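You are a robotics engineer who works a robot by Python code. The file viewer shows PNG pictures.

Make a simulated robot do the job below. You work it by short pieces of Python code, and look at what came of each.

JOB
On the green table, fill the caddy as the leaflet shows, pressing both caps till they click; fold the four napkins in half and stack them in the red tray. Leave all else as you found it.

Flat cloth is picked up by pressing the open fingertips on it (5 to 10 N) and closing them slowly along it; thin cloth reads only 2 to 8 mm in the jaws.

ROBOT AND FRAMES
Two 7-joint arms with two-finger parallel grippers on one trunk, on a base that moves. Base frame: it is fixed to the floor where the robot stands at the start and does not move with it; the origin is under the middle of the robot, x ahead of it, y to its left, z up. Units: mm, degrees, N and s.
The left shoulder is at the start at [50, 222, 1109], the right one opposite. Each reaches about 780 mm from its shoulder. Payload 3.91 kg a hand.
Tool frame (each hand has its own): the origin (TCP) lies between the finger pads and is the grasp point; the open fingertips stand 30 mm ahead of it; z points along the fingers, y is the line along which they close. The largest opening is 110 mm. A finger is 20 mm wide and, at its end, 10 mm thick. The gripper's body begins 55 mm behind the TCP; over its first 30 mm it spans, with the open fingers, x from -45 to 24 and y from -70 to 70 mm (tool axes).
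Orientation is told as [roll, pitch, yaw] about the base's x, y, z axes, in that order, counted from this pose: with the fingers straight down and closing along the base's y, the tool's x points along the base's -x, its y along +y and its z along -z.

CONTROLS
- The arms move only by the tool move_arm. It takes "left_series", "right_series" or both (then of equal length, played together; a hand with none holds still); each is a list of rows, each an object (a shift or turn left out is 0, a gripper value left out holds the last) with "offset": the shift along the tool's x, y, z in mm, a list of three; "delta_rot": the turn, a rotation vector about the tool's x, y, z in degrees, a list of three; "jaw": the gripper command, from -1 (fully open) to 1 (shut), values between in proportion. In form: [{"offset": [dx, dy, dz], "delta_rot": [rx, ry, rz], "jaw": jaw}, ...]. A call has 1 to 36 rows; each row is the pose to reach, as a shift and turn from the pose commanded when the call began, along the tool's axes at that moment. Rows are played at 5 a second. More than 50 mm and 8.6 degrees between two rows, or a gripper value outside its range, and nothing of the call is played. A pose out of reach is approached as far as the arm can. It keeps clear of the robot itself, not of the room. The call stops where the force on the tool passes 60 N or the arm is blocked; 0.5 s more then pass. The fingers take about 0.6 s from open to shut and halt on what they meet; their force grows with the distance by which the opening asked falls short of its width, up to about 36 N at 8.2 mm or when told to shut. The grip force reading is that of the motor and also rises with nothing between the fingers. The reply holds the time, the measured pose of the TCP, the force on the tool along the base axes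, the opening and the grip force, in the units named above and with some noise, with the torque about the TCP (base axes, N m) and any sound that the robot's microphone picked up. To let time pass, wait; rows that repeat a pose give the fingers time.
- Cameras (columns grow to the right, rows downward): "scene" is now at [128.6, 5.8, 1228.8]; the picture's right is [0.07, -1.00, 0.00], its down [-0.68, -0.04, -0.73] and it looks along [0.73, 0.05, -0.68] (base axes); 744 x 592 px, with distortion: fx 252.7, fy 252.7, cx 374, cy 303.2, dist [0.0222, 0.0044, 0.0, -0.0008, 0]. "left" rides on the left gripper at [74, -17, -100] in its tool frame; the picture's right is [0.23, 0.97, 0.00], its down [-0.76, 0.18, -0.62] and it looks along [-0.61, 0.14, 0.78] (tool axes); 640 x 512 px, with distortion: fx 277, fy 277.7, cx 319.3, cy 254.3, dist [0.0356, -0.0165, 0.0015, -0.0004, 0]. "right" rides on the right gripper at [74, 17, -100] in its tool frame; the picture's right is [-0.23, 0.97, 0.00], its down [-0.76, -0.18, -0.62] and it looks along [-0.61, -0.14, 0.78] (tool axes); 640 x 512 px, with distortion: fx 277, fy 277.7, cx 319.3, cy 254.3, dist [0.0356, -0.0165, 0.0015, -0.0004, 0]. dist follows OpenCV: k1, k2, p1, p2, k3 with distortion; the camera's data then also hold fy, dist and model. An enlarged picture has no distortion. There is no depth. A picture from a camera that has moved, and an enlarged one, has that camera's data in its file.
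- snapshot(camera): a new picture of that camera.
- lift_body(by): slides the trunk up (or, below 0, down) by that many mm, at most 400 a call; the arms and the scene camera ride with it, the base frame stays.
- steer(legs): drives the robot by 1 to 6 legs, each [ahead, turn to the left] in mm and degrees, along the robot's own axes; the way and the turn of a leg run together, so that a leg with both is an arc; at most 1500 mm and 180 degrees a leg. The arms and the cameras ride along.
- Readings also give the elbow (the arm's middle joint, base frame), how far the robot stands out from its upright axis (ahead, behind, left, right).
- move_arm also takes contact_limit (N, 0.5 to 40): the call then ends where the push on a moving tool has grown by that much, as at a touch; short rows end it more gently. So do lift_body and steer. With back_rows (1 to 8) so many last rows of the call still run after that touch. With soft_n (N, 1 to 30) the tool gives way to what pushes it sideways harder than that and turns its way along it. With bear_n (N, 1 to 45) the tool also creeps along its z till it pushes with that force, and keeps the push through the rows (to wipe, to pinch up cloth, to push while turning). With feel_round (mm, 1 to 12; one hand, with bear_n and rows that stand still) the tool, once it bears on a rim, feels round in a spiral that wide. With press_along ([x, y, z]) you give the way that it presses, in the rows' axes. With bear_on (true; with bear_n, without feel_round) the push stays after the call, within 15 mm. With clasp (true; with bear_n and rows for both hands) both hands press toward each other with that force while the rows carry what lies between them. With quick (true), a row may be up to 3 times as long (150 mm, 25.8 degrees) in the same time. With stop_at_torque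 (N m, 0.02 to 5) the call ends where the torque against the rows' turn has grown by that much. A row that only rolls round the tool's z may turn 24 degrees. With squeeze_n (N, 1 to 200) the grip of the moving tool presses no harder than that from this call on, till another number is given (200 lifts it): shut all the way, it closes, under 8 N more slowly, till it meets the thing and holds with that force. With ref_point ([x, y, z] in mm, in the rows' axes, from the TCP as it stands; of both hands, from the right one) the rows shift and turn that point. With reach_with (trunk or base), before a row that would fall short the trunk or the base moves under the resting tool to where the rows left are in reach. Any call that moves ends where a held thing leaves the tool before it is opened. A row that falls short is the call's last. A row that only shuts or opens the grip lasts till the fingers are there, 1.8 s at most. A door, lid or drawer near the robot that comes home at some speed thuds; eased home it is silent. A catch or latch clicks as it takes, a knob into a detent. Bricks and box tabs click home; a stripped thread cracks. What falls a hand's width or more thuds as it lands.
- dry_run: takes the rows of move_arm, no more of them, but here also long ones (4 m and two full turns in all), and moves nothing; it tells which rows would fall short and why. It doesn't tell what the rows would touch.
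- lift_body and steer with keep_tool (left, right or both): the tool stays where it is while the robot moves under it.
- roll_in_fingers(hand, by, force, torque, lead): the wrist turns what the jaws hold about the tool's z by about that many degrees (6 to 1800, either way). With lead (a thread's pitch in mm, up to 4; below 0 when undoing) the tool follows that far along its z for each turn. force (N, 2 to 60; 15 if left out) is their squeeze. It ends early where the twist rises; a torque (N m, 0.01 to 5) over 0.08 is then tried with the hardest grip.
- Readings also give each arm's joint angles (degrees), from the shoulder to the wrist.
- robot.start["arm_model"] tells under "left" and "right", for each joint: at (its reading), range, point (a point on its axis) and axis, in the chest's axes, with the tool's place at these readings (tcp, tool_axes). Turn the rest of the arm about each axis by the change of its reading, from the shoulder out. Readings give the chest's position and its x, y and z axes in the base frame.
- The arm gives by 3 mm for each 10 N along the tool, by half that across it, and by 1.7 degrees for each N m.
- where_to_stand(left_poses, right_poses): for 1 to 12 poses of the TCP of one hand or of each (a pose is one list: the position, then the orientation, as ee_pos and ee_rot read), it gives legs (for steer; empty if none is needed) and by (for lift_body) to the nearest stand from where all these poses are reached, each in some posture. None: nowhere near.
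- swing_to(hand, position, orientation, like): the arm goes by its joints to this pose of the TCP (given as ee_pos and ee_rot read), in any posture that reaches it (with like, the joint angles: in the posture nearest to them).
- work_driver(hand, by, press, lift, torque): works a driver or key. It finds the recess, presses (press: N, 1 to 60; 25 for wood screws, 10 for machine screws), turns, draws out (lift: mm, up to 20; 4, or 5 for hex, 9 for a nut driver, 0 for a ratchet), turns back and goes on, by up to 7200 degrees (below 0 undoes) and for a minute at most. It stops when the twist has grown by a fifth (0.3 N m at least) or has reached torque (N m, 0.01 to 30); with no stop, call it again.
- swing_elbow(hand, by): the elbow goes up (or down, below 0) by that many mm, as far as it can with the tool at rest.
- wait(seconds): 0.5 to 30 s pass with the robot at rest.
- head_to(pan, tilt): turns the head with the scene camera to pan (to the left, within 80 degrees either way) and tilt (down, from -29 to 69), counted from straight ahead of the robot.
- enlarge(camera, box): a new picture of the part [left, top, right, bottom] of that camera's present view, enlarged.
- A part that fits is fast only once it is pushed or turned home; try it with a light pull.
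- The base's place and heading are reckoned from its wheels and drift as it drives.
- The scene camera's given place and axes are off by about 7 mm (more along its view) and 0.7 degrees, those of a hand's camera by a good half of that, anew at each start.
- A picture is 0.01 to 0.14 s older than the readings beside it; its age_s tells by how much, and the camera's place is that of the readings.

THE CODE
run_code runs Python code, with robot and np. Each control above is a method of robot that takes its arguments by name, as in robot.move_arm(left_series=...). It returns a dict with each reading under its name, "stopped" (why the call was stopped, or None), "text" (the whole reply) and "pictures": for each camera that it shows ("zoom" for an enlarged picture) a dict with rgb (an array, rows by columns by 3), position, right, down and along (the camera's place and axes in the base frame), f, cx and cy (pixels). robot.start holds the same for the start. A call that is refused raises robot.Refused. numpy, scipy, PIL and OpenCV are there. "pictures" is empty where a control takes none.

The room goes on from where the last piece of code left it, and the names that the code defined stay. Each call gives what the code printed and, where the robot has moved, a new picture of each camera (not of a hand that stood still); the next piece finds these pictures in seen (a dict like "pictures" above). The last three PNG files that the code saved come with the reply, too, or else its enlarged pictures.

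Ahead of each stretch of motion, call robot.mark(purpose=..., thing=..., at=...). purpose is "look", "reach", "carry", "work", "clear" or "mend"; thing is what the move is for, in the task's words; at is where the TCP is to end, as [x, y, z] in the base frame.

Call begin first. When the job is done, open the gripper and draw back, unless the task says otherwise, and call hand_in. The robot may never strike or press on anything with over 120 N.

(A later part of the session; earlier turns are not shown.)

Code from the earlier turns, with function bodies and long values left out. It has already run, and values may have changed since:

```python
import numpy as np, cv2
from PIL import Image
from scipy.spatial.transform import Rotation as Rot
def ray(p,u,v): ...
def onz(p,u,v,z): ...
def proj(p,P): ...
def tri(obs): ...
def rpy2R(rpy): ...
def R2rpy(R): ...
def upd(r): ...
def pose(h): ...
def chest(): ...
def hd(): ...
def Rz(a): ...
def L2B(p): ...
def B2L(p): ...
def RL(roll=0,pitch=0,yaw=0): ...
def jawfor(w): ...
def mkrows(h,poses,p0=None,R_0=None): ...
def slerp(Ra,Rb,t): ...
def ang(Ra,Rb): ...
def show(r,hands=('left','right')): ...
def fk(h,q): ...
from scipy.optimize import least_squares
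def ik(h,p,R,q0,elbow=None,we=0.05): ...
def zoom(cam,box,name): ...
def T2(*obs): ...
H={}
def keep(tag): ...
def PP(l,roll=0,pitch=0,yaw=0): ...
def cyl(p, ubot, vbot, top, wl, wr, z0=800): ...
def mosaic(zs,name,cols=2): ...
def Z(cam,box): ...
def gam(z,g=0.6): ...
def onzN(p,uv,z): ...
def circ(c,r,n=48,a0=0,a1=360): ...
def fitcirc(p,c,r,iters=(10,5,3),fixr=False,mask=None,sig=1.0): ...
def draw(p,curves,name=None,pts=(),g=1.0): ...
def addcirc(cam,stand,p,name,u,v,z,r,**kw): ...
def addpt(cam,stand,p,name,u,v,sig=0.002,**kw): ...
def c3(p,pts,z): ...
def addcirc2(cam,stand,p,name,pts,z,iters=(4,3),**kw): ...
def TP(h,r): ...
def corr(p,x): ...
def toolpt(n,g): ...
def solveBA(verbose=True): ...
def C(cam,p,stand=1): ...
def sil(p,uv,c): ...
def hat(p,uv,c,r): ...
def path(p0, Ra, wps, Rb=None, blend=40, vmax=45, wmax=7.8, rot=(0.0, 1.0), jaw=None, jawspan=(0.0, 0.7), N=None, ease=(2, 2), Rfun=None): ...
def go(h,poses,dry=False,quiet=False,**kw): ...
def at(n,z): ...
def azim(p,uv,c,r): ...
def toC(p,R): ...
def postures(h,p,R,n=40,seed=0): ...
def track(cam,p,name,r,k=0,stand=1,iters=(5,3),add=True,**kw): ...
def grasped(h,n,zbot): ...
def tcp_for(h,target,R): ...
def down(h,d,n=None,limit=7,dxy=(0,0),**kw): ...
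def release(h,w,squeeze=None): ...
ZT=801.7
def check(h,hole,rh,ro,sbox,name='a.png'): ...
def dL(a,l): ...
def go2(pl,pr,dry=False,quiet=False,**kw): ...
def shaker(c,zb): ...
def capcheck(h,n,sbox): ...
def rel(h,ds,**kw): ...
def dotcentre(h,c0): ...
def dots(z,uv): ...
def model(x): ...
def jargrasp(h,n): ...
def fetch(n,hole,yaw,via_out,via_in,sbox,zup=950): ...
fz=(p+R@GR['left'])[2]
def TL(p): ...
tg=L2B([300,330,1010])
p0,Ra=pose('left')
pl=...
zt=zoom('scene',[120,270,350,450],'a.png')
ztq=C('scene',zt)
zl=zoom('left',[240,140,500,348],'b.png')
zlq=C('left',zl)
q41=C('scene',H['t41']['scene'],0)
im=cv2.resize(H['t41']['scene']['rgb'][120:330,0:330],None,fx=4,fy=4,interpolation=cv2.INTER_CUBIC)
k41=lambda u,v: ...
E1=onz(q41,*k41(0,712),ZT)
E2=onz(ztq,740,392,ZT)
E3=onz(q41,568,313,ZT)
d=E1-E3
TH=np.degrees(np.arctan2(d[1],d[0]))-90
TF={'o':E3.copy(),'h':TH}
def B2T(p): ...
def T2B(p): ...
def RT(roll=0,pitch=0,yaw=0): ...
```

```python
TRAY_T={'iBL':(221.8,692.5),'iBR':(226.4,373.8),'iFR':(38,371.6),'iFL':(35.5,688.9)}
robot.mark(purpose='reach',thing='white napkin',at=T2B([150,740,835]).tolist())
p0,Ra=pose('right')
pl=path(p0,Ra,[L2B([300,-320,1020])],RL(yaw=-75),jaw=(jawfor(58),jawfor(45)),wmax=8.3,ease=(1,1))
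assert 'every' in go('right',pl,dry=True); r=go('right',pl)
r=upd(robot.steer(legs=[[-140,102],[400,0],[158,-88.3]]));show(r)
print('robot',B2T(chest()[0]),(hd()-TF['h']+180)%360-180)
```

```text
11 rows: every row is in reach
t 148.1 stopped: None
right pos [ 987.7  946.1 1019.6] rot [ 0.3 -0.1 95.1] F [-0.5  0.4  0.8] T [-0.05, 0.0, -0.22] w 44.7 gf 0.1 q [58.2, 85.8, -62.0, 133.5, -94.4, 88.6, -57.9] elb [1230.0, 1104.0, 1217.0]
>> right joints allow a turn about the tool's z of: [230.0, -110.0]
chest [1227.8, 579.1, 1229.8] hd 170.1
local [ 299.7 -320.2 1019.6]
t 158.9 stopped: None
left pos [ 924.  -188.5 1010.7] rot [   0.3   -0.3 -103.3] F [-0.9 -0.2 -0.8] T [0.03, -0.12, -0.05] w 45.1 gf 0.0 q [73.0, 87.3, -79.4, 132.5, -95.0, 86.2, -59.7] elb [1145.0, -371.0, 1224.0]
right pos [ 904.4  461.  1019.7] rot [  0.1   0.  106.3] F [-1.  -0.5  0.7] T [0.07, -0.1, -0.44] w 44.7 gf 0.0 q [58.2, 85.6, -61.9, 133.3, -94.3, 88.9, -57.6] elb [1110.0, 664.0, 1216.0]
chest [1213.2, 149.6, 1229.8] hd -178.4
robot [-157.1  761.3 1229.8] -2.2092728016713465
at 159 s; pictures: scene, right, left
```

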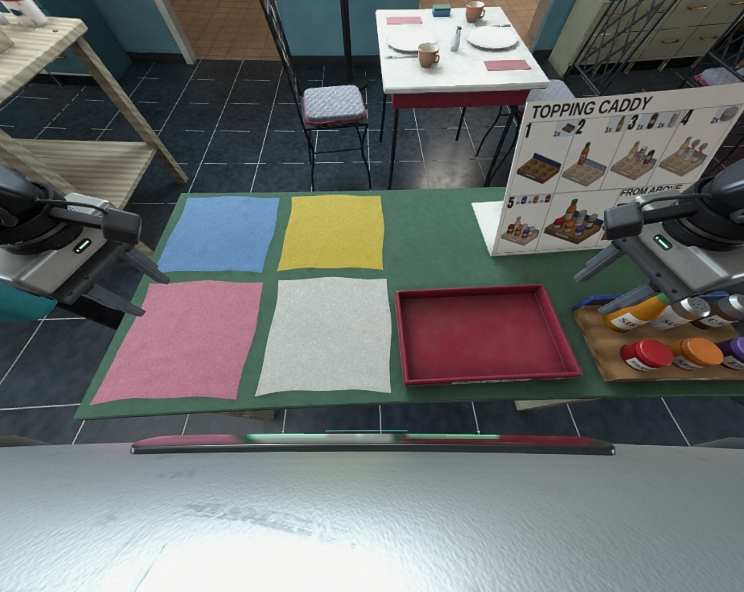

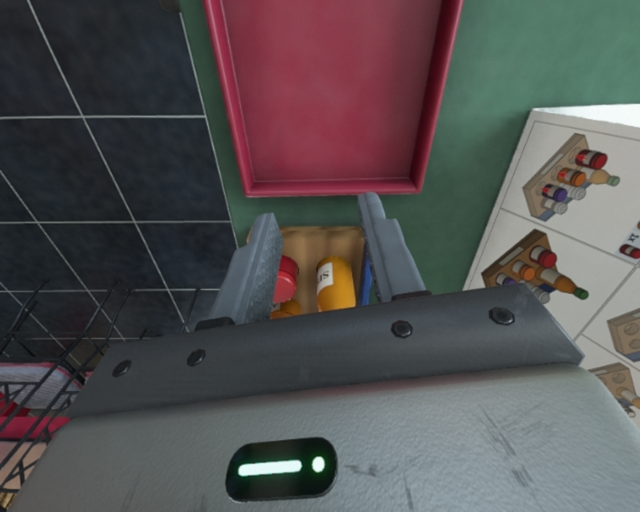

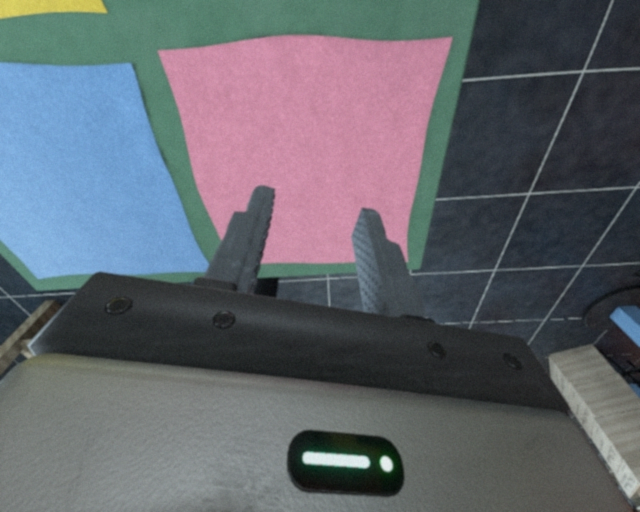

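```python
keep('t159')
zt=zoom('scene',[385,270,595,400],'a.png'); ztq=C('scene',zt)
zn=zoom('scene',[70,180,410,430],'b.png'); znq=C('scene',zn)
```

```text
at 159 s; pictures: a.png, b.png
```

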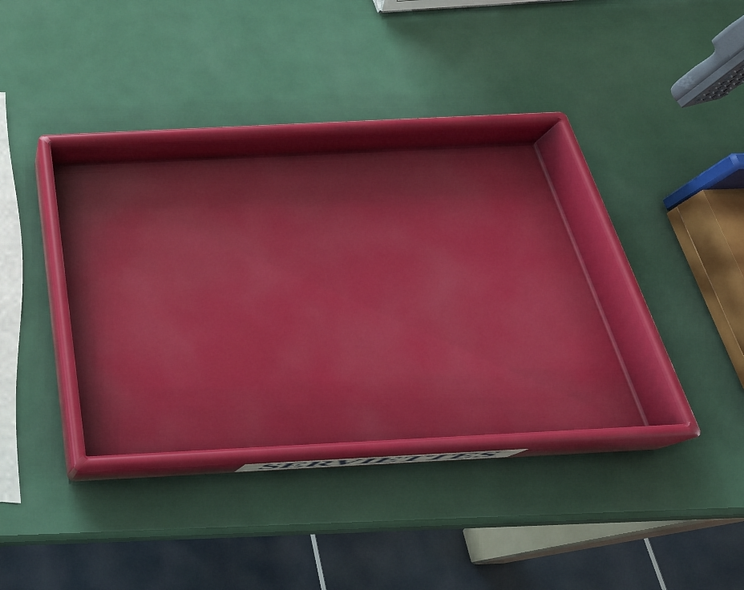

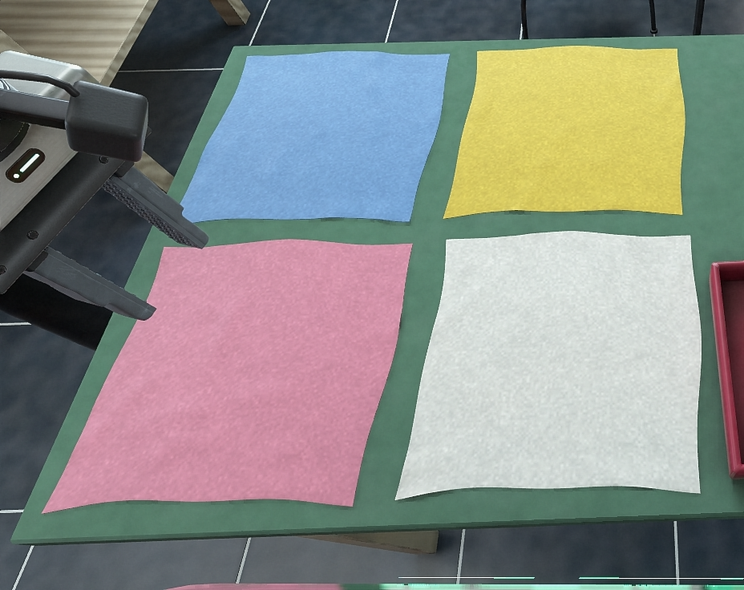

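```python
def register(pairs):
    Bp=np.array([p[0][:2] for p in pairs]); Tp=np.array([p[1][:2] for p in pairs],float)
    s=least_squares(lambda x:((Rz(x[2])[:2,:2]@Tp.T).T+x[:2]-Bp).ravel(),[TF['o'][0],TF['o'][1],TF['h']])
    print('frame moved',s.x-[TF['o'][0],TF['o'][1],TF['h']],'res',np.round(s.fun,1)); TF['o']=np.array([s.x[0],s.x[1],0]); TF['h']=s.x[2]
    print('robot',B2T(chest()[0]),round((hd()-TF['h']+180)%360-180,1))
register([(onz(ztq,u,v,832),TRAY_T[n]) for n,(u,v) in dict(iBL=(49,140),iBR=(560,119),iFR=(688,425),iFL=(79,458)).items()])
def ortho(q,z,X,Y,s=1.5,grid=50,marks=()):
    xs=np.arange(X[1],X[0],-1/s); ys=np.arange(Y[1],Y[0],-1/s); XX,YY=np.meshgrid(xs,ys,indexing='ij')
    Pw=np.stack([XX,YY,np.full_like(XX,z)],-1).reshape(-1,3)@Rz(TF['h']).T+TF['o']
    Pc=Pw-q['position']; zc=Pc@q['along']; x=Pc@q['right']/zc; y=Pc@q['down']/zc
    if 'dist' in q:
        k1,k2,p1,p2,k3=q['dist']; r2=x*x+y*y; f=1+k1*r2+k2*r2*r2; x,y=x*f+2*p1*x*y+p2*(r2+2*x*x),y*f+p1*(r2+2*y*y)+2*p2*x*y; zc=np.where(r2>6,-1,zc)
    u=np.where(zc>0,x*q['f']+q['cx'],-9).reshape(XX.shape).astype(np.float32); v=(y*q.get('fy',q['f'])+q['cy']).reshape(XX.shape).astype(np.float32)
    im=np.ascontiguousarray(cv2.remap(q['rgb'],u,v,cv2.INTER_CUBIC)); raw=im.copy()
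    if grid:
        for gx in np.arange(np.ceil(X[0]/grid)*grid,X[1],grid):
            cv2.putText(im,str(int(gx)),(2,int((X[1]-gx)*s)+4),0,.4,(255,255,0),1)
            for gy in np.arange(np.ceil(Y[0]/grid)*grid,Y[1],grid): cv2.drawMarker(im,(int((Y[1]-gy)*s),int((X[1]-gx)*s)),(0,0,0),0,5)
        for gy in np.arange(np.ceil(Y[0]/grid)*grid,Y[1],grid): cv2.putText(im,str(int(gy)),(int((Y[1]-gy)*s)-14,12),0,.4,(255,255,0),1)
    for m in marks: cv2.circle(im,(int((Y[1]-m[1])*s),int((X[1]-m[0])*s)),4,(255,0,0),1)
    return {'rgb':im,'raw':raw,'xs':xs,'ys':ys}
o=ortho(znq,ZT+1.5,(-20,620),(680,1310)); Image.fromarray(o['rgb']).save('a.png')
def blob(o,seed,tol=45):
    lab=cv2.cvtColor(cv2.GaussianBlur(o['raw'],(0,0),1.5),cv2.COLOR_RGB2LAB).astype(float); i=np.abs(o['xs']-seed[0]).argmin(); j=np.abs(o['ys']-seed[1]).argmin()
    d=np.linalg.norm((lab-np.median(lab[i-8:i+8,j-8:j+8].reshape(-1,3),0))*[.6,1.3,1.3],axis=2); n,L=cv2.connectedComponents((d<tol).astype(np.uint8)); m=L==L[i,j]
    ii,jj=np.nonzero(m); return np.stack([o['xs'][ii],o['ys'][jj]],1)
def outline(pts):
    c=pts.mean(0); out={}
    print(' centre',c,'area^.5',round(np.sqrt(len(pts))*abs(o['xs'][1]-o['xs'][0]),1))
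    for dy in (-110,-55,0,55,110):
        s=pts[np.abs(pts[:,1]-c[1]-dy)<3,0]; print('  Y',round(c[1]+dy),'X',round(s.min()),round(s.max()),'mid',round((s.min()+s.max())/2,1))
    s=pts[np.abs(pts[:,0]-c[0])<15,1]; print('  midline Y',round(s.min()),round(s.max()))
    print('  corners',[pts[(pts@np.array(d)).argmax()].round().tolist() for d in ((1,1),(1,-1),(-1,-1),(-1,1))])
NAP={}
for n,sd in dict(white=(150,845),pink=(150,1130),yellow=(440,845),blue=(440,1130)).items():
    print(n); NAP[n]=blob(o,sd,35); outline(NAP[n])
```

```text
frame moved [-12.8  -0.3   0.1] res [ 1.4 -0.7  0.6 -0.8  0.5 -1.4 -2.5  2.8]
robot [-169.1  762.  1229.8] -2.3
white
 centre [153.9 844.5] area^.5 258.3
  Y 734 X 18 278 mid 148.0
  Y 789 X 25 281 mid 153.3
  Y 844 X 25 288 mid 156.7
  Y 899 X 28 285 mid 156.3
  Y 954 X 25 282 mid 153.3
  midline Y 711 975
  corners [[282.0, 972.0], [277.0, 715.0], [18.0, 722.0], [21.0, 980.0]]
pink
 centre [ 153.6 1137.1] area^.5 257.5
  Y 1027 X 19 277 mid 148.0
  Y 1082 X 25 281 mid 153.3
  Y 1137 X 25 288 mid 156.7
  Y 1192 X 29 284 mid 156.3
  Y 1247 X 25 282 mid 153.3
  midline Y 1004 1267
  corners [[282.0, 1267.0], [277.0, 1008.0], [18.0, 1015.0], [22.0, 1273.0]]
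yellow
 centre [442.  844.2] area^.5 257.6
  Y 734 X 307 566 mid 436.3
  Y 789 X 314 569 mid 441.7
  Y 844 X 314 575 mid 444.7
  Y 899 X 317 572 mid 444.7
  Y 954 X 313 570 mid 441.3
  midline Y 711 974
  corners [[569.0, 971.0], [565.0, 715.0], [305.0, 723.0], [310.0, 979.0]]
blue
 centre [ 443.1 1136.9] area^.5 258.5
  Y 1027 X 306 567 mid 436.3
  Y 1082 X 313 571 mid 442.0
  Y 1137 X 313 577 mid 445.0
  Y 1192 X 316 573 mid 444.7
  Y 1247 X 313 572 mid 442.3
  midline Y 1003 1269
  corners [[571.0, 1266.0], [565.0, 1007.0], [307.0, 1016.0], [323.0, 1262.0]]
at 159 s; pictures: a.png
```

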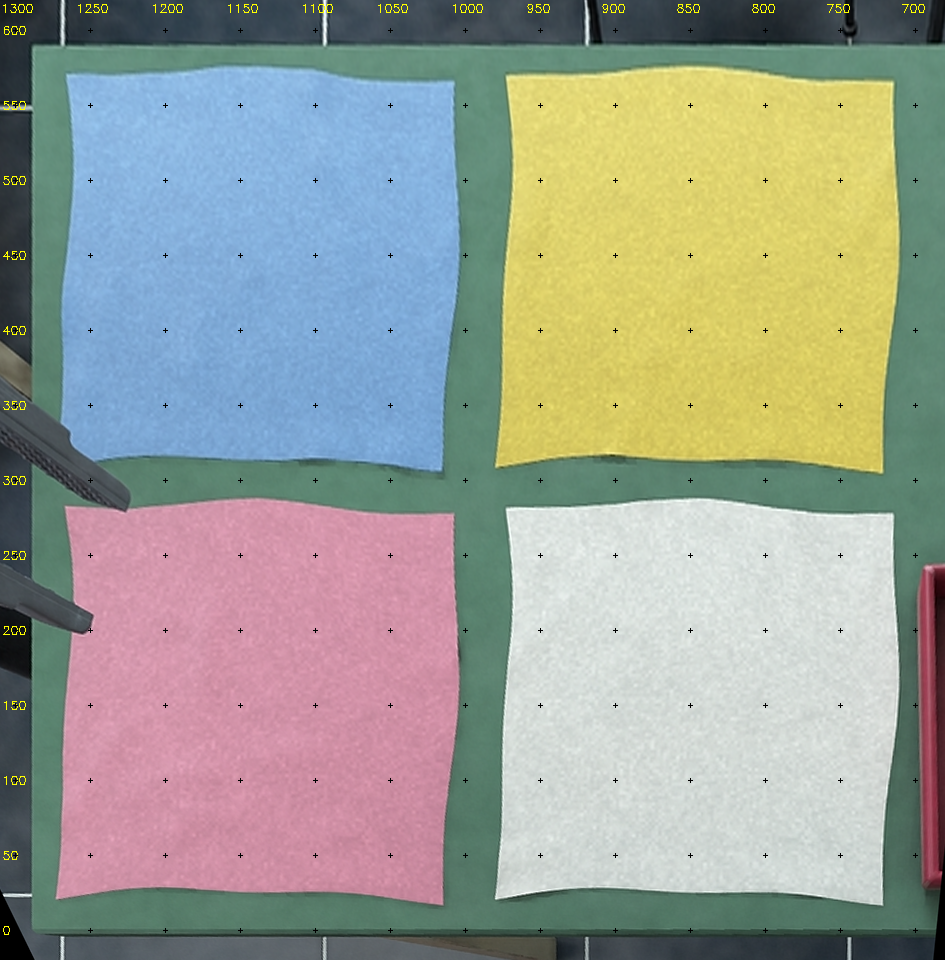

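```python
def Rh(h,tilt=0,lean=0,yaw=0):
    s=1 if h=='left' else -1
    return Rz(TF['h']+yaw)@Rot.from_euler('y',tilt,degrees=True).as_matrix()@Rot.from_euler('x',-s*lean,degrees=True).as_matrix()@rpy2R([0,0,90*s])
def tipT(h):
    p,R=pose(h); return B2T(p+R@[0,0,30])
def tcpT(F,R): return T2B(F)-R@np.array([0,0,30.])
for lean in (0,5,10):
    pp={}
    for h,F in (('left',[153.5,948,808]),('right',[149.5,740,808])):
        p0,Ra=pose(h); R=Rh(h,lean=lean); pp[h]=path(p0,Ra,[tcpT(np.array(F)+[0,0,70],R),tcpT(F,R)],R,blend=60,N=13)
    print(lean); go2(pp['left'],pp['right'],dry=True)
print(B2T(tri([(znq,108,124),(C('scene',H['t46']['scene']),97,303)])[0]))
```

```text
0
13 rows: every row is in reach
5
13 rows: every row is in reach
10
13 rows: every row is in reach
[-898.8 -506.6 2224.2]
at 159 s; pictures: scene
```

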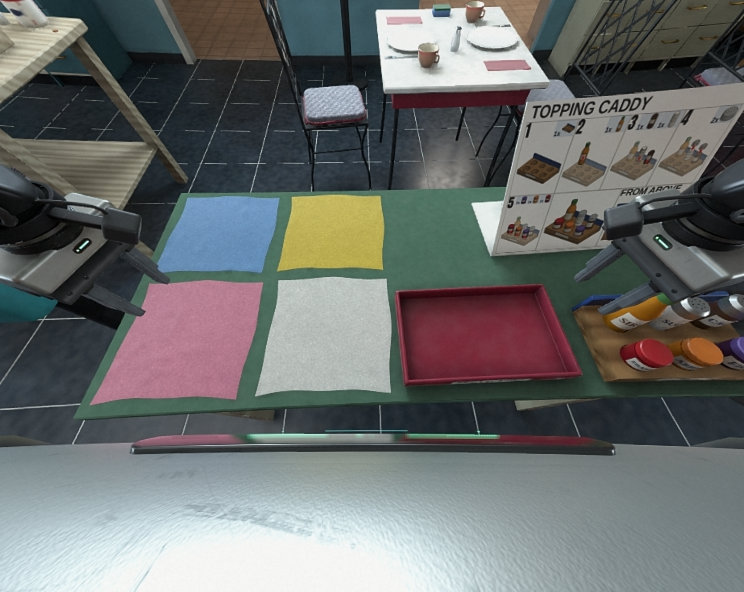

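```python
LEAN=4
PIN={'left':np.array([153.5,951,808.]),'right':np.array([149.5,735,808.])}
robot.mark(purpose='reach',thing='white napkin',at=T2B([149.5,735,832]).tolist())
pp={}
for h,F in PIN.items():
    p0,Ra=pose(h); R=Rh(h,lean=LEAN); pp[h]=path(p0,Ra,[tcpT(F+[0,0,80],R),tcpT(F,R)],R,blend=60,N=13,ease=(2,4),rot=(0,.8),jaw=(jawfor(45),jawfor(50)),jawspan=(0,.1))
if 'every' in go2(pp['left'],pp['right'],dry=True): r=go2(pp['left'],pp['right'])
print(tipT('left'),tipT('right'))
```

```text
13 rows: every row is in reach
t 161.9 stopped: None
left pos [904.7 -63.  837.9] rot [  0.    4.2 -86.3] F [-0.1 -0.8 -0.9] T [0.13, 0.0, -0.11] w 50.2 gf 0.0 q [53.9, 57.2, -91.5, 118.8, -122.0, 68.7, -21.2] elb [1033.0, -317.0, 1124.0]
right pos [893.5 157.  837.8] rot [ 0.   3.8 93.7] F [-0.7  0.9  0.7] T [-0.16, -0.01, -0.33] w 49.8 gf 0.1 q [47.3, 21.2, -83.4, 104.9, -129.9, 86.7, -11.0] elb [944.0, 453.0, 1038.0]
>> left joints allow a turn about the tool's z of: [160.0, -240.0]
>> right joints allow a turn about the tool's z of: [210.0, -180.0]
chest [1213.4, 149.5, 1229.4] hd -178.4
local [314.5 203.8 837.9] [319.6 -16.4 837.8]
[153.1 951.  808. ] [149.4 735.  807.9]
at 162 s; pictures: scene, right, left
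```

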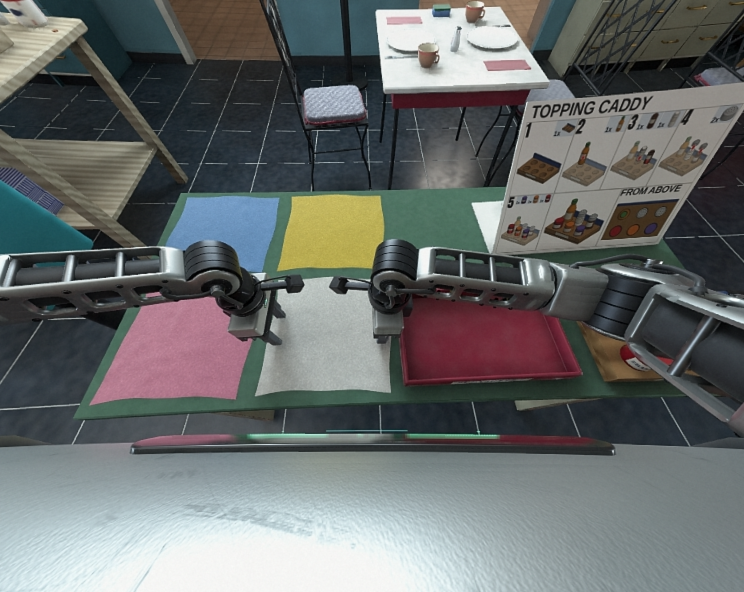

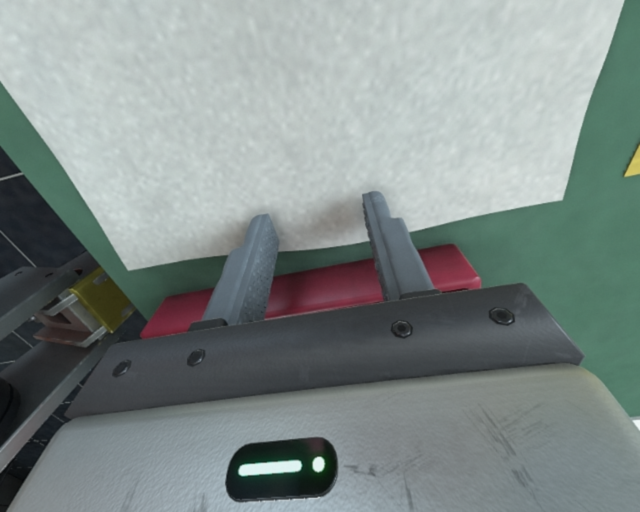

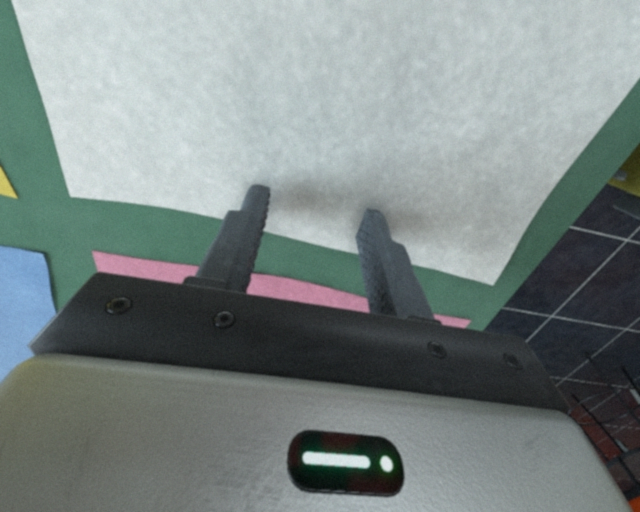

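```python
for h,cs in (('left',[(70,195),(494,285)]),('right',[(128,270),(564,199)])):
    q=C(h,seen[h]); cc=[B2T(onz(q,u,v,803)) for u,v in cs]; print(h,cc,np.mean(cc,0))
robot.mark(purpose='work',thing='white napkin, pinch its midline',at=T2B([149.5,735,832]).tolist())
def pinch(force=7,ws=(43,36,29,22,15)):
    rows=[{}]*4+[{'jaw':jawfor(w)} for w in ws]+[{'jaw':1}]
    r=upd(robot.move_arm(left_series=rows,right_series=rows,bear_n=force,squeeze_n=200)); show(r); print(tipT('left'),tipT('right')); return r
r=pinch()
zoom('scene',[220,255,440,430],'a.png')
```

```text
left [array([280.1, 970.2, 803. ]), array([ 23.2, 978.4, 803. ])] [151.6 974.3 803. ]
right [array([ 19.7, 724.5, 803. ]), array([277.8, 716.5, 803. ])] [148.8 720.5 803. ]
t 169.6 stopped: None
left pos [903.7 -60.9 831.5] rot [ -0.1   4.1 -86.2] F [-2.2  0.2  6.7] T [0.13, -0.24, -0.03] w 6.5 gf 4.8 q [53.2, 56.3, -91.6, 117.7, -122.9, 68.2, -21.1] elb [1031.0, -314.0, 1120.0]
right pos [894.4 156.  832.6] rot [ 0.   4.1 94. ] F [ 1.5 -1.2  7.1] T [0.3, 0.25, -0.19] w 6.5 gf 4.5 q [46.9, 21.1, -83.8, 104.1, -130.4, 85.7, -11.5] elb [945.0, 453.0, 1036.0]
>> left joints allow a turn about the tool's z of: [160.0, -240.0]
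>> right joints allow a turn about the tool's z of: [210.0, -180.0]
chest [1214.2, 149.8, 1229.4] hd -178.4
[154.  948.9 801.6] [148.6 736.2 802.7]
at 170 s; pictures: scene, right, left, a.png
```

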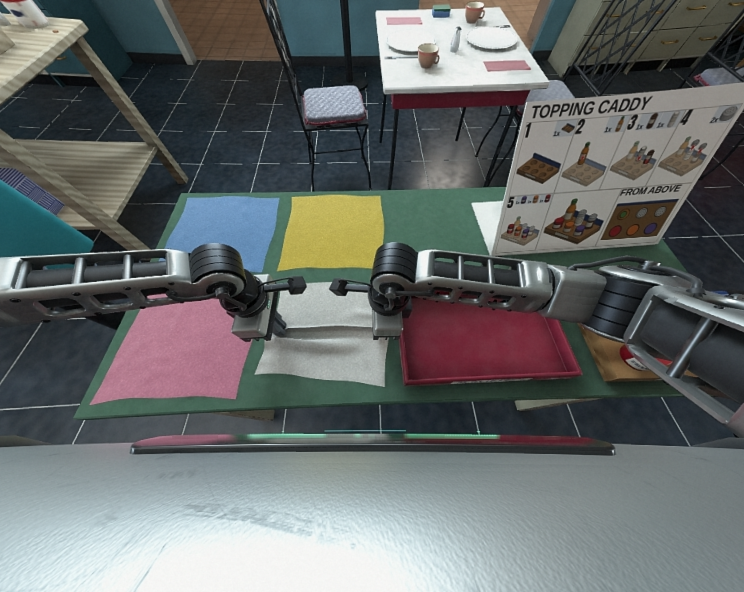

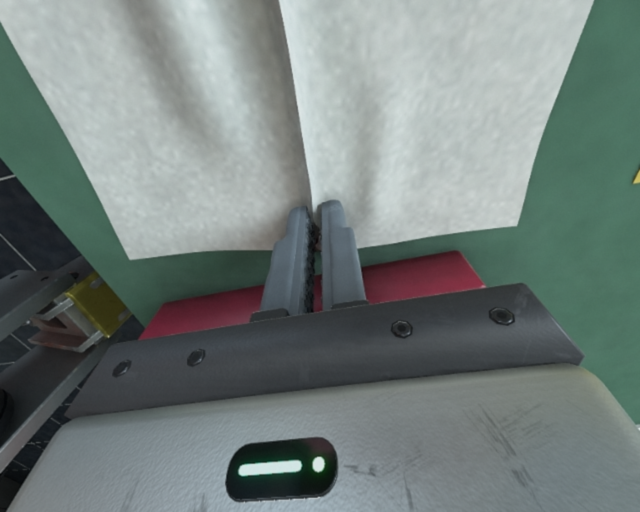

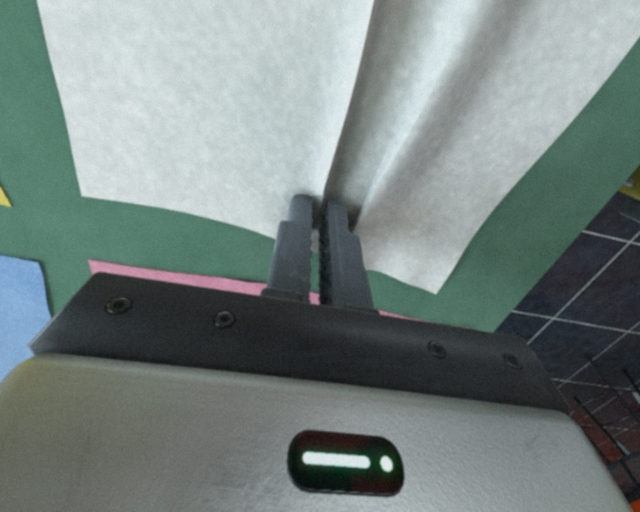

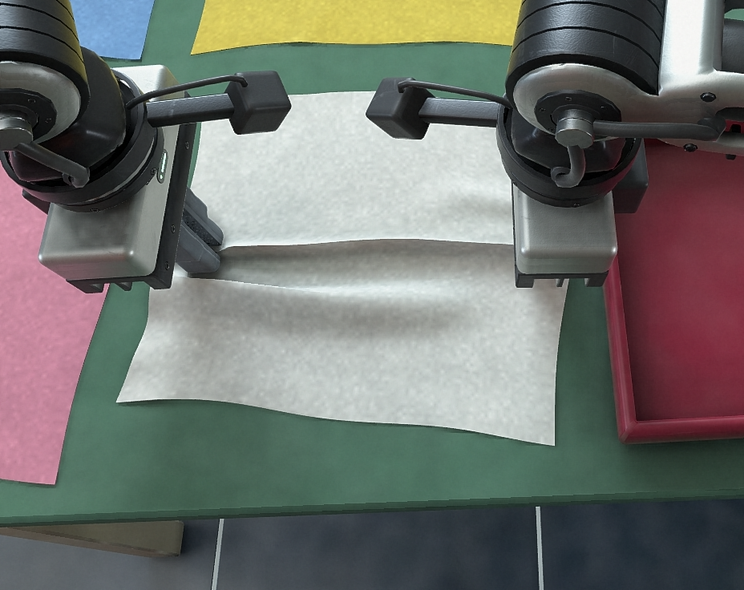

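```python
print(r['text'])
mosaic([Z('left',[240,140,400,268]),Z('right',[240,140,400,268])],'a.png')
for h,cs in (('left',[(81,194),(436,294)]),('right',[(131,260),(518,225)])):
    q=C(h,seen[h]); cc=[B2T(onz(q,u,v,803)) for u,v in cs]; print(h,cc,np.mean(cc,0))
```

```text
time: 169.6
left_ee_pos: [903.7, -60.9, 831.5]
left_ee_rot: [-0.1, 4.1, -86.2]
left_contact_force: [-2.2, 0.2, 6.7]
left_mean force: [-1.78, 0.12, 6.28]
left_wrist_torque: [0.13, -0.24, -0.03]
left_grip_width: 6.5
left_gripper_force: 4.8
left_joint angles: [53.2, 56.3, -91.6, 117.7, -122.9, 68.2, -21.1]
left_elbow: [1031.0, -314.0, 1120.0]
right_ee_pos: [894.4, 156.0, 832.6]
right_ee_rot: [0.0, 4.1, 94.0]
right_contact_force: [1.5, -1.2, 7.1]
right_mean force: [1.24, -0.64, 6.3]
right_wrist_torque: [0.3, 0.25, -0.19]
right_grip_width: 6.5
right_gripper_force: 4.5
right_joint angles: [46.9, 21.1, -83.8, 104.1, -130.4, 85.7, -11.5]
right_elbow: [945.0, 453.0, 1036.0]
left joints allow a turn about the tool's z of: [160.0, -240.0]
right joints allow a turn about the tool's z of: [210.0, -180.0]
trunk travel left (down, up): [-472.0, 11.0]
robot x, y, heading: [1215.4, 147.7, -178.3]
stands out: [380.0, 290.0, 520.0, 370.0]
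chest position: [1214.2, 149.8, 1229.4]
chest axes: [[-0.9996, -0.0278, 0.0009], [0.0278, -0.9996, 0.0003], [0.0009, 0.0003, 1.0]]
head pan, tilt: [0.0, 62.0]
left [array([271.2, 962.6, 803. ]), array([ 64.3, 986.7, 803. ])] [167.8 974.6 803. ]
right [array([ 30.9, 734.6, 803. ]), array([253.4, 710.5, 803. ])] [142.1 722.5 803. ]
at 170 s; pictures: a.png
```

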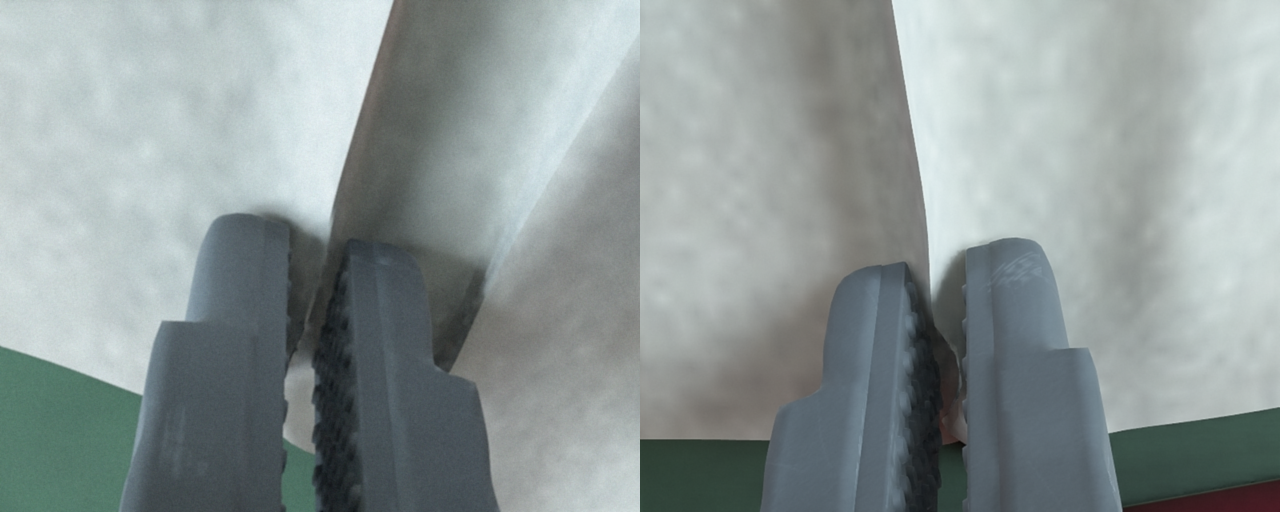

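```python
r=upd(robot.wait(seconds=0.5));show(r)
mosaic([Z('left',[240,140,400,268]),Z('right',[240,140,400,268])],'a.png')
```

```text
t 170.1 stopped: None
left pos [903.7 -60.9 831.5] rot [ -0.1   4.1 -86.2] F [-2.5  0.2  7. ] T [0.14, -0.27, -0.03] w 6.5 gf 4.6 q [53.2, 56.3, -91.6, 117.7, -122.9, 68.2, -21.1] elb [1031.0, -314.0, 1120.0]
right pos [894.4 156.  832.6] rot [ 0.   4.1 94. ] F [ 1.6 -1.1  7.2] T [0.3, 0.25, -0.19] w 6.5 gf 5.1 q [46.9, 21.1, -83.8, 104.1, -130.4, 85.7, -11.5] elb [945.0, 453.0, 1036.0]
chest [1214.2, 149.8, 1229.4] hd -178.4
at 170 s; pictures: scene, a.png
```

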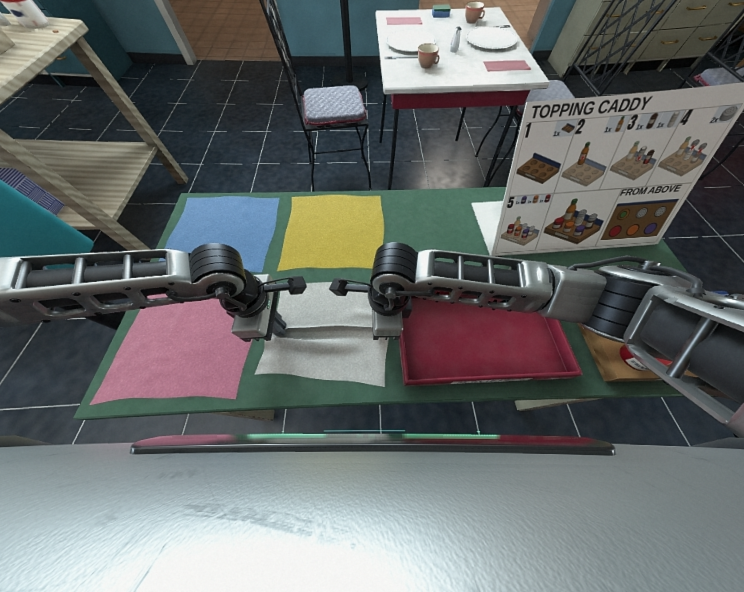

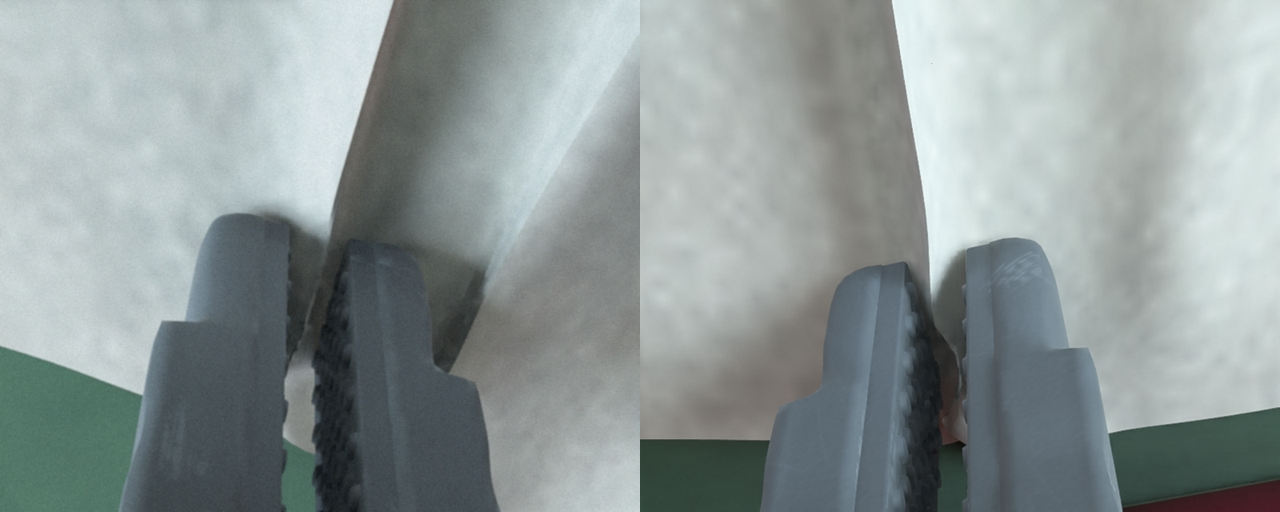

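```python
def tippath(h,wps,Rb=None,**kw):
    # path of the fingertip point through table-frame points
    p0,Ra=pose(h); F0=p0+Ra@[0,0,30]
    ps=path(F0,Ra,[T2B(w) for w in wps],Ra if Rb is None else Rb,**kw)
    return [(F-R@np.array([0,0,30.]),R,j) for F,R,j in ps]
robot.mark(purpose='work',thing='white napkin, fold by lifting its midline',at=T2B([149,735,1005]).tolist())
pp={h:tippath(h,[tipT(h)*[1,1,0]+[0,0,975]],N=9,ease=(3,2)) for h in ('left','right')}
r=go2(pp['left'],pp['right']); print(tipT('left'),tipT('right'))
zoom('scene',[190,230,450,440],'a.png')
```

```text
t 172.3 stopped: None
left pos [ 904.1  -62.1 1000.5] rot [  0.1   4.  -86.2] F [ 0.6 -2.1 -0.8] T [0.36, 0.02, -0.07] w 1.9 gf 35.9 q [70.4, 63.0, -77.9, 133.5, -98.7, 88.3, -18.5] elb [1032.0, -334.0, 1183.0]
right pos [ 894.2  156.6 1003. ] rot [ 0.   4.1 94. ] F [-0.7 -0.4 -0.1] T [0.04, 0.05, -0.21] w 1.9 gf 36.2 q [68.7, 21.1, -77.1, 118.6, -105.6, 99.4, 0.9] elb [888.0, 452.0, 1131.0]
>> left joints allow a turn about the tool's z of: [150.0, -190.0]
>> right joints allow a turn about the tool's z of: [170.0, -170.0]
chest [1213.4, 149.6, 1230.2] hd -178.4
local [ 315.1  203.  1000.5] [ 318.9  -15.9 1003. ]
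[153.6 950.2 970.6] [148.7 735.6 973.1]
at 173 s; pictures: scene, right, left, a.png
```

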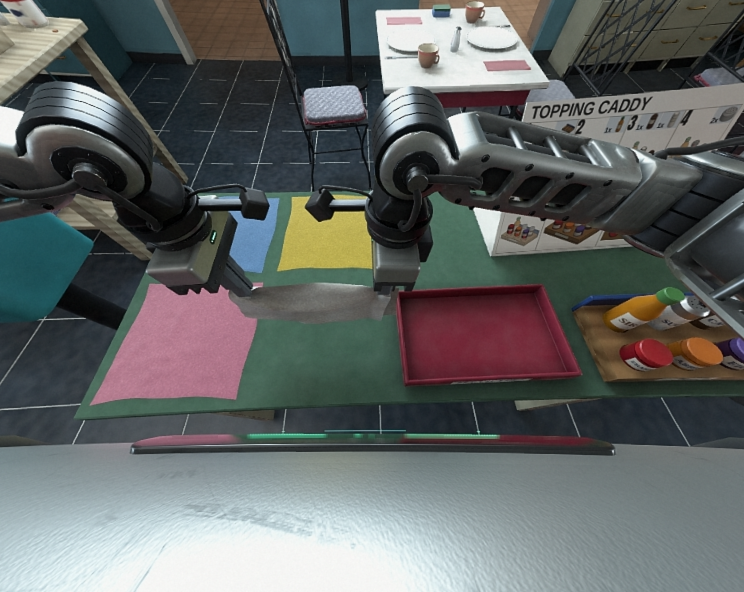

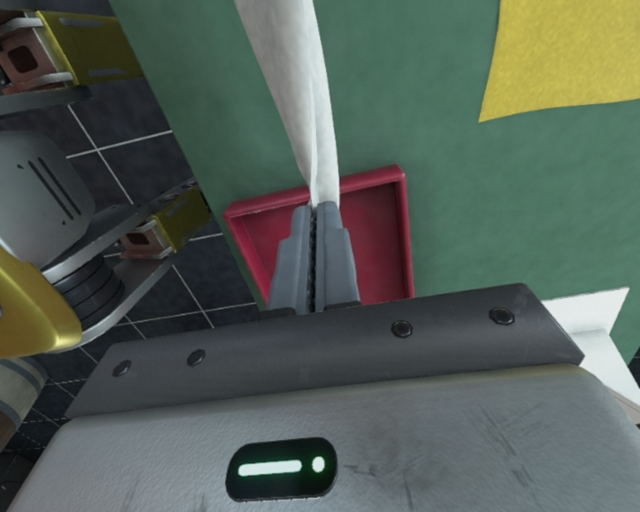

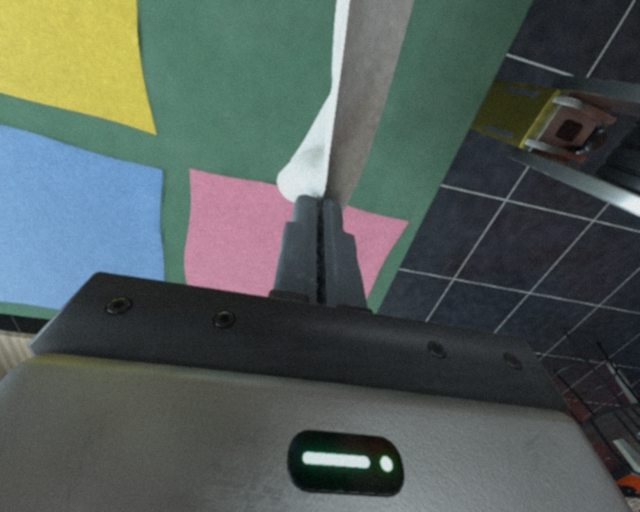

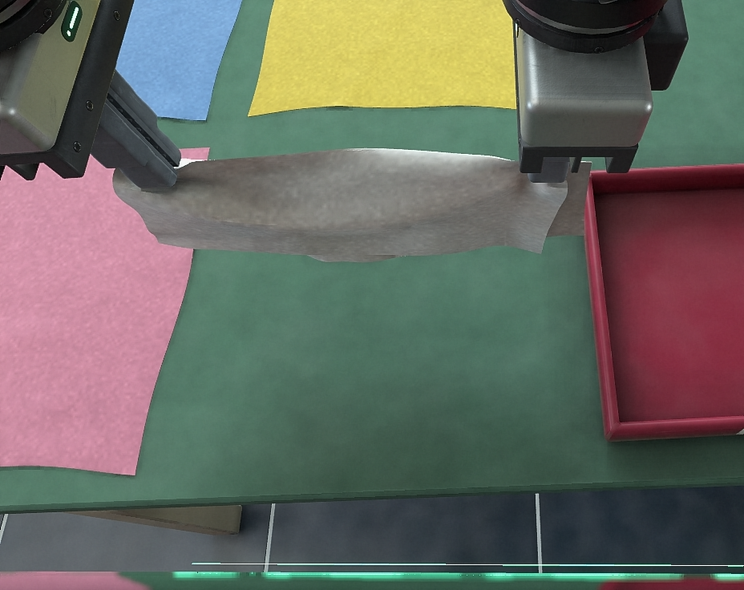

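```python
zn=Z('scene',[190,230,450,440]); q=C('scene',zn)
def onX(q,u,v,X):
    o,d=ray(q,u,v); oT=B2T(o); dT=Rz(-TF['h'])@d; return oT+dT*(X-oT[0])/dT[0]
for u,v in [(160,242),(250,250),(350,255),(350,262),(450,253),(542,253),(584,235),(350,149),(590,162),(113,175)]: print(u,v,onX(q,u,v,151))
mosaic([gam(Z('left',[220,0,480,208]),.9),gam(Z('right',[190,0,450,208]),.9)],'a.png')
```

```text
160 242 [151.  987.7 885.4]
250 250 [151.  934.2 868.2]
350 255 [151.  869.  854.4]
350 262 [151.  871.5 842.2]
450 253 [151.  799.  852.2]
542 253 [151.  733.7 847. ]
584 235 [151.  705.8 874.9]
350 149 [151.  840.4 991.9]
590 162 [151.  710.2 971. ]
113 175 [151.  975.  972.6]
at 173 s; pictures: a.png
```

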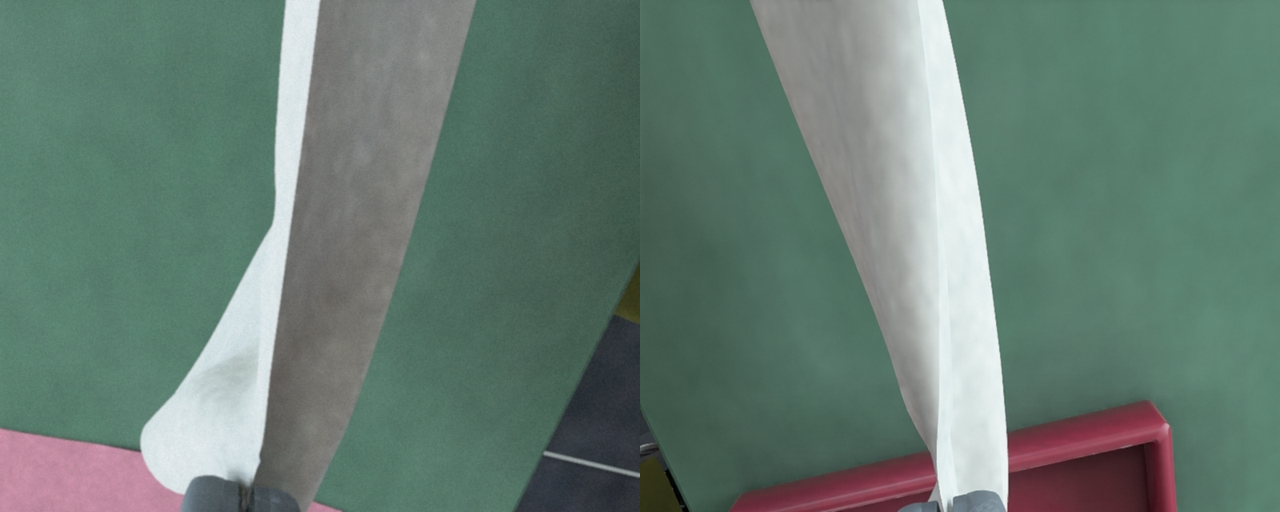

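```python
zl=Z('left',[220,0,480,208]);zr=Z('right',[190,0,450,208]);ql,qr=C('left',zl),C('right',zr)
for nm,obs in dict(nearR=[(q,542,253),(qr,265,405)],nearL=[(q,160,242),(ql,357,402)],farR=[(q,584,235),(qr,366,450)]).items():
    Pp,e=tri(obs); print(nm,B2T(Pp),e)
def epi(qa,uv,qb,zs):
    return [proj(qb,onz(qa,*uv,z))[0].round().tolist() for z in zs]
zs=(830,850,870,890,910)
print(epi(q,(542,253),qr,zs));print(epi(q,(584,235),qr,zs));print(epi(q,(160,242),ql,zs))
z1_=Z('scene',[215,268,315,348]);z2_=Z('scene',[310,268,410,348]);mosaic([gam(z1_,1.0),gam(z2_,1.0)],'a.png')
def stretch(z,lo,hi): return {'rgb':np.clip((z['rgb'].astype(float)-lo)/(hi-lo)*255,0,255).astype(np.uint8)}
mosaic([stretch(Z('left',[240,80,400,208]),60,230),stretch(Z('right',[240,80,400,208]),90,230)],'b.png')
```

```text
nearR [132.4 739.2 885.3] [3.8, 3.8]
nearL [124.2 938.9 946.9] [15.1, 15.1]
farR [160.7 705.5 850.9] [2.8, 2.8]
[[350.0, 373.0], [327.0, 389.0], [301.0, 408.0], [272.0, 430.0], [238.0, 455.0]]
[[397.0, 443.0], [376.0, 460.0], [353.0, 479.0], [326.0, 501.0], [296.0, 527.0]]
[[144.0, 506.0], [167.0, 508.0], [193.0, 510.0], [224.0, 513.0], [262.0, 517.0]]
at 173 s; pictures: a.png, b.png
```

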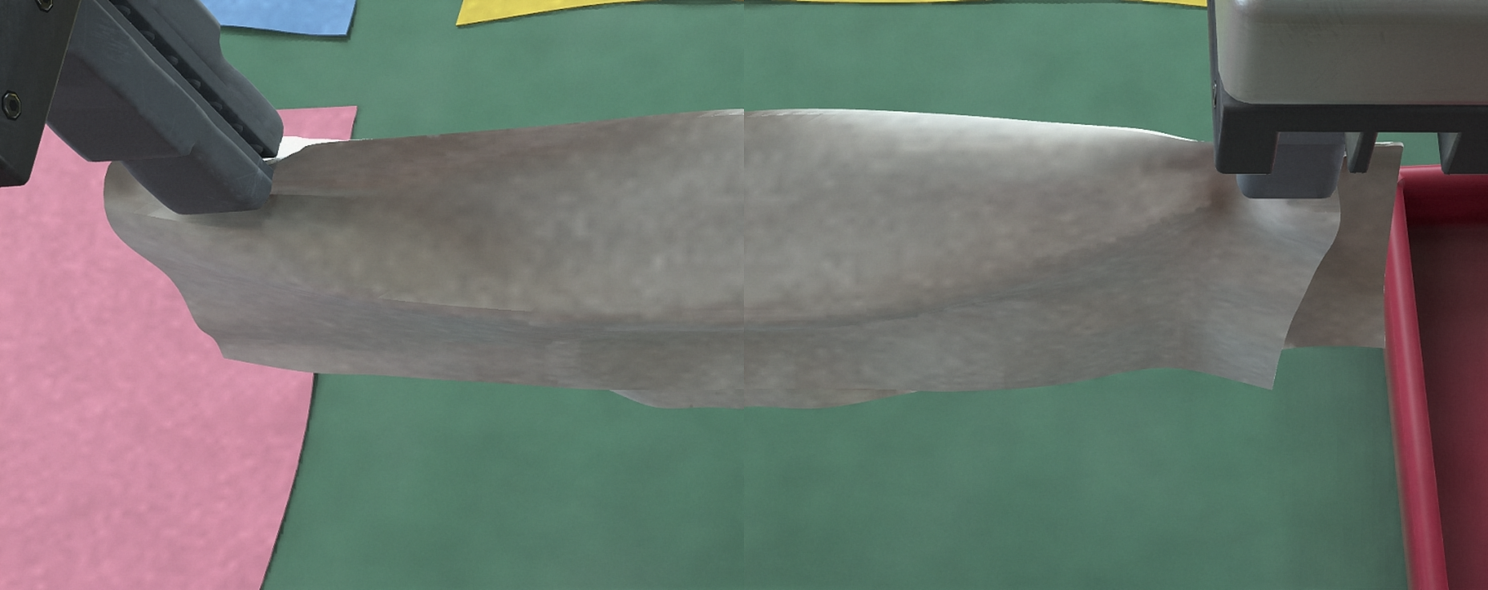

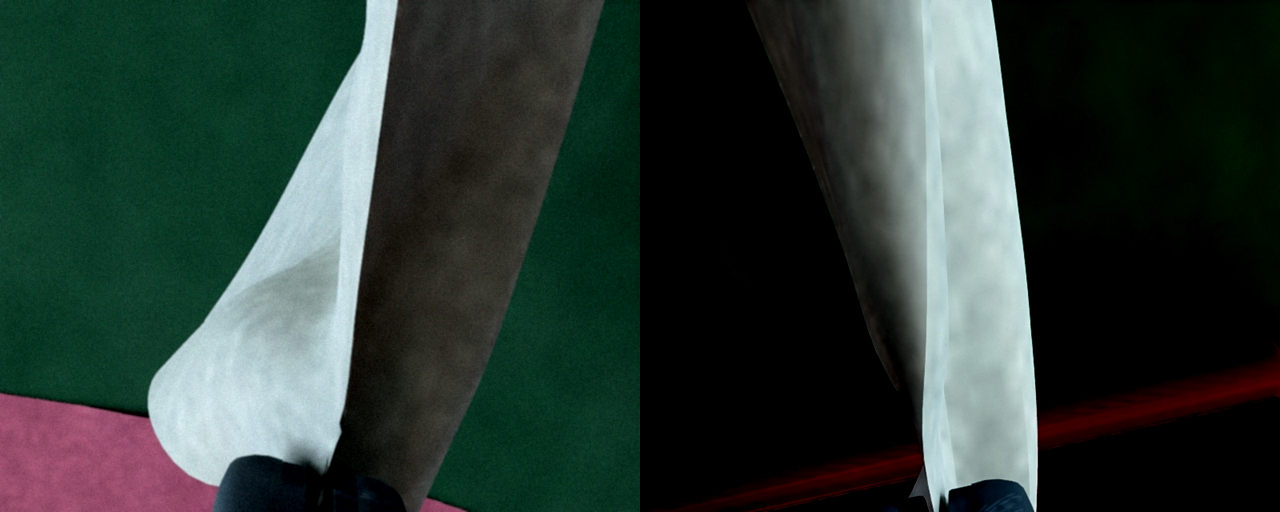

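```python
YC=531.5
def laypaths(wps,tilt,rot,N,**kw):
    tl,tr=tipT('left'),tipT('right'); half=np.linalg.norm((tl-tr)[:2])/2; pp={}
    for h,s in (('left',1),('right',-1)):
        pp[h]=tippath(h,[[w[0],w[1]+s*half,w[2]] for w in wps],Rh(h,tilt=tilt,lean=LEAN),rot=rot,N=N,**kw)
    return pp
robot.mark(purpose='carry',thing='white napkin',at=T2B([67,423,841]).tolist())
pp=laypaths([[268,YC+15,975],[255,YC,953],[165,YC,882]],-10,(.75,1.),N=20,blend=(60,12),ease=(3,3))
e2={h:[(tcpT([80,YC+s*107.5,814],Rh(h,-25,LEAN)),Rh(h,-25,LEAN))] for h,s in (('left',1),('right',-1))}
go2(pp['left']+e2['left'],pp['right']+e2['right'],dry=True)
print([B2T(p[0]+p[1]@[0,0,30]).round().tolist() for p in pp['right']])
```

```text
21 rows: right hand would fall short: row 21 (row 21: joint 5 at its end (1 is at the shoulder); short by 12.0 mm and 2.0 degrees; another posture of the arm reaches the last pose; with reach_with the robot looks for a place from which the rows are in reach)
[[151.0, 729.0, 973.0], [156.0, 717.0, 973.0], [164.0, 698.0, 973.0], [174.0, 673.0, 973.0], [184.0, 648.0, 974.0], [194.0, 623.0, 974.0], [204.0, 599.0, 974.0], [214.0, 574.0, 974.0], [224.0, 549.0, 974.0], [234.0, 524.0, 974.0], [244.0, 499.0, 975.0], [254.0, 474.0, 974.0], [262.0, 448.0, 972.0], [258.0, 428.0, 958.0], [239.0, 424.0, 940.0], [218.0, 424.0, 924.0], [197.0, 424.0, 907.0], [181.0, 424.0, 894.0], [170.0, 424.0, 886.0], [165.0, 424.0, 882.0]]
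at 173 s; pictures: scene
```

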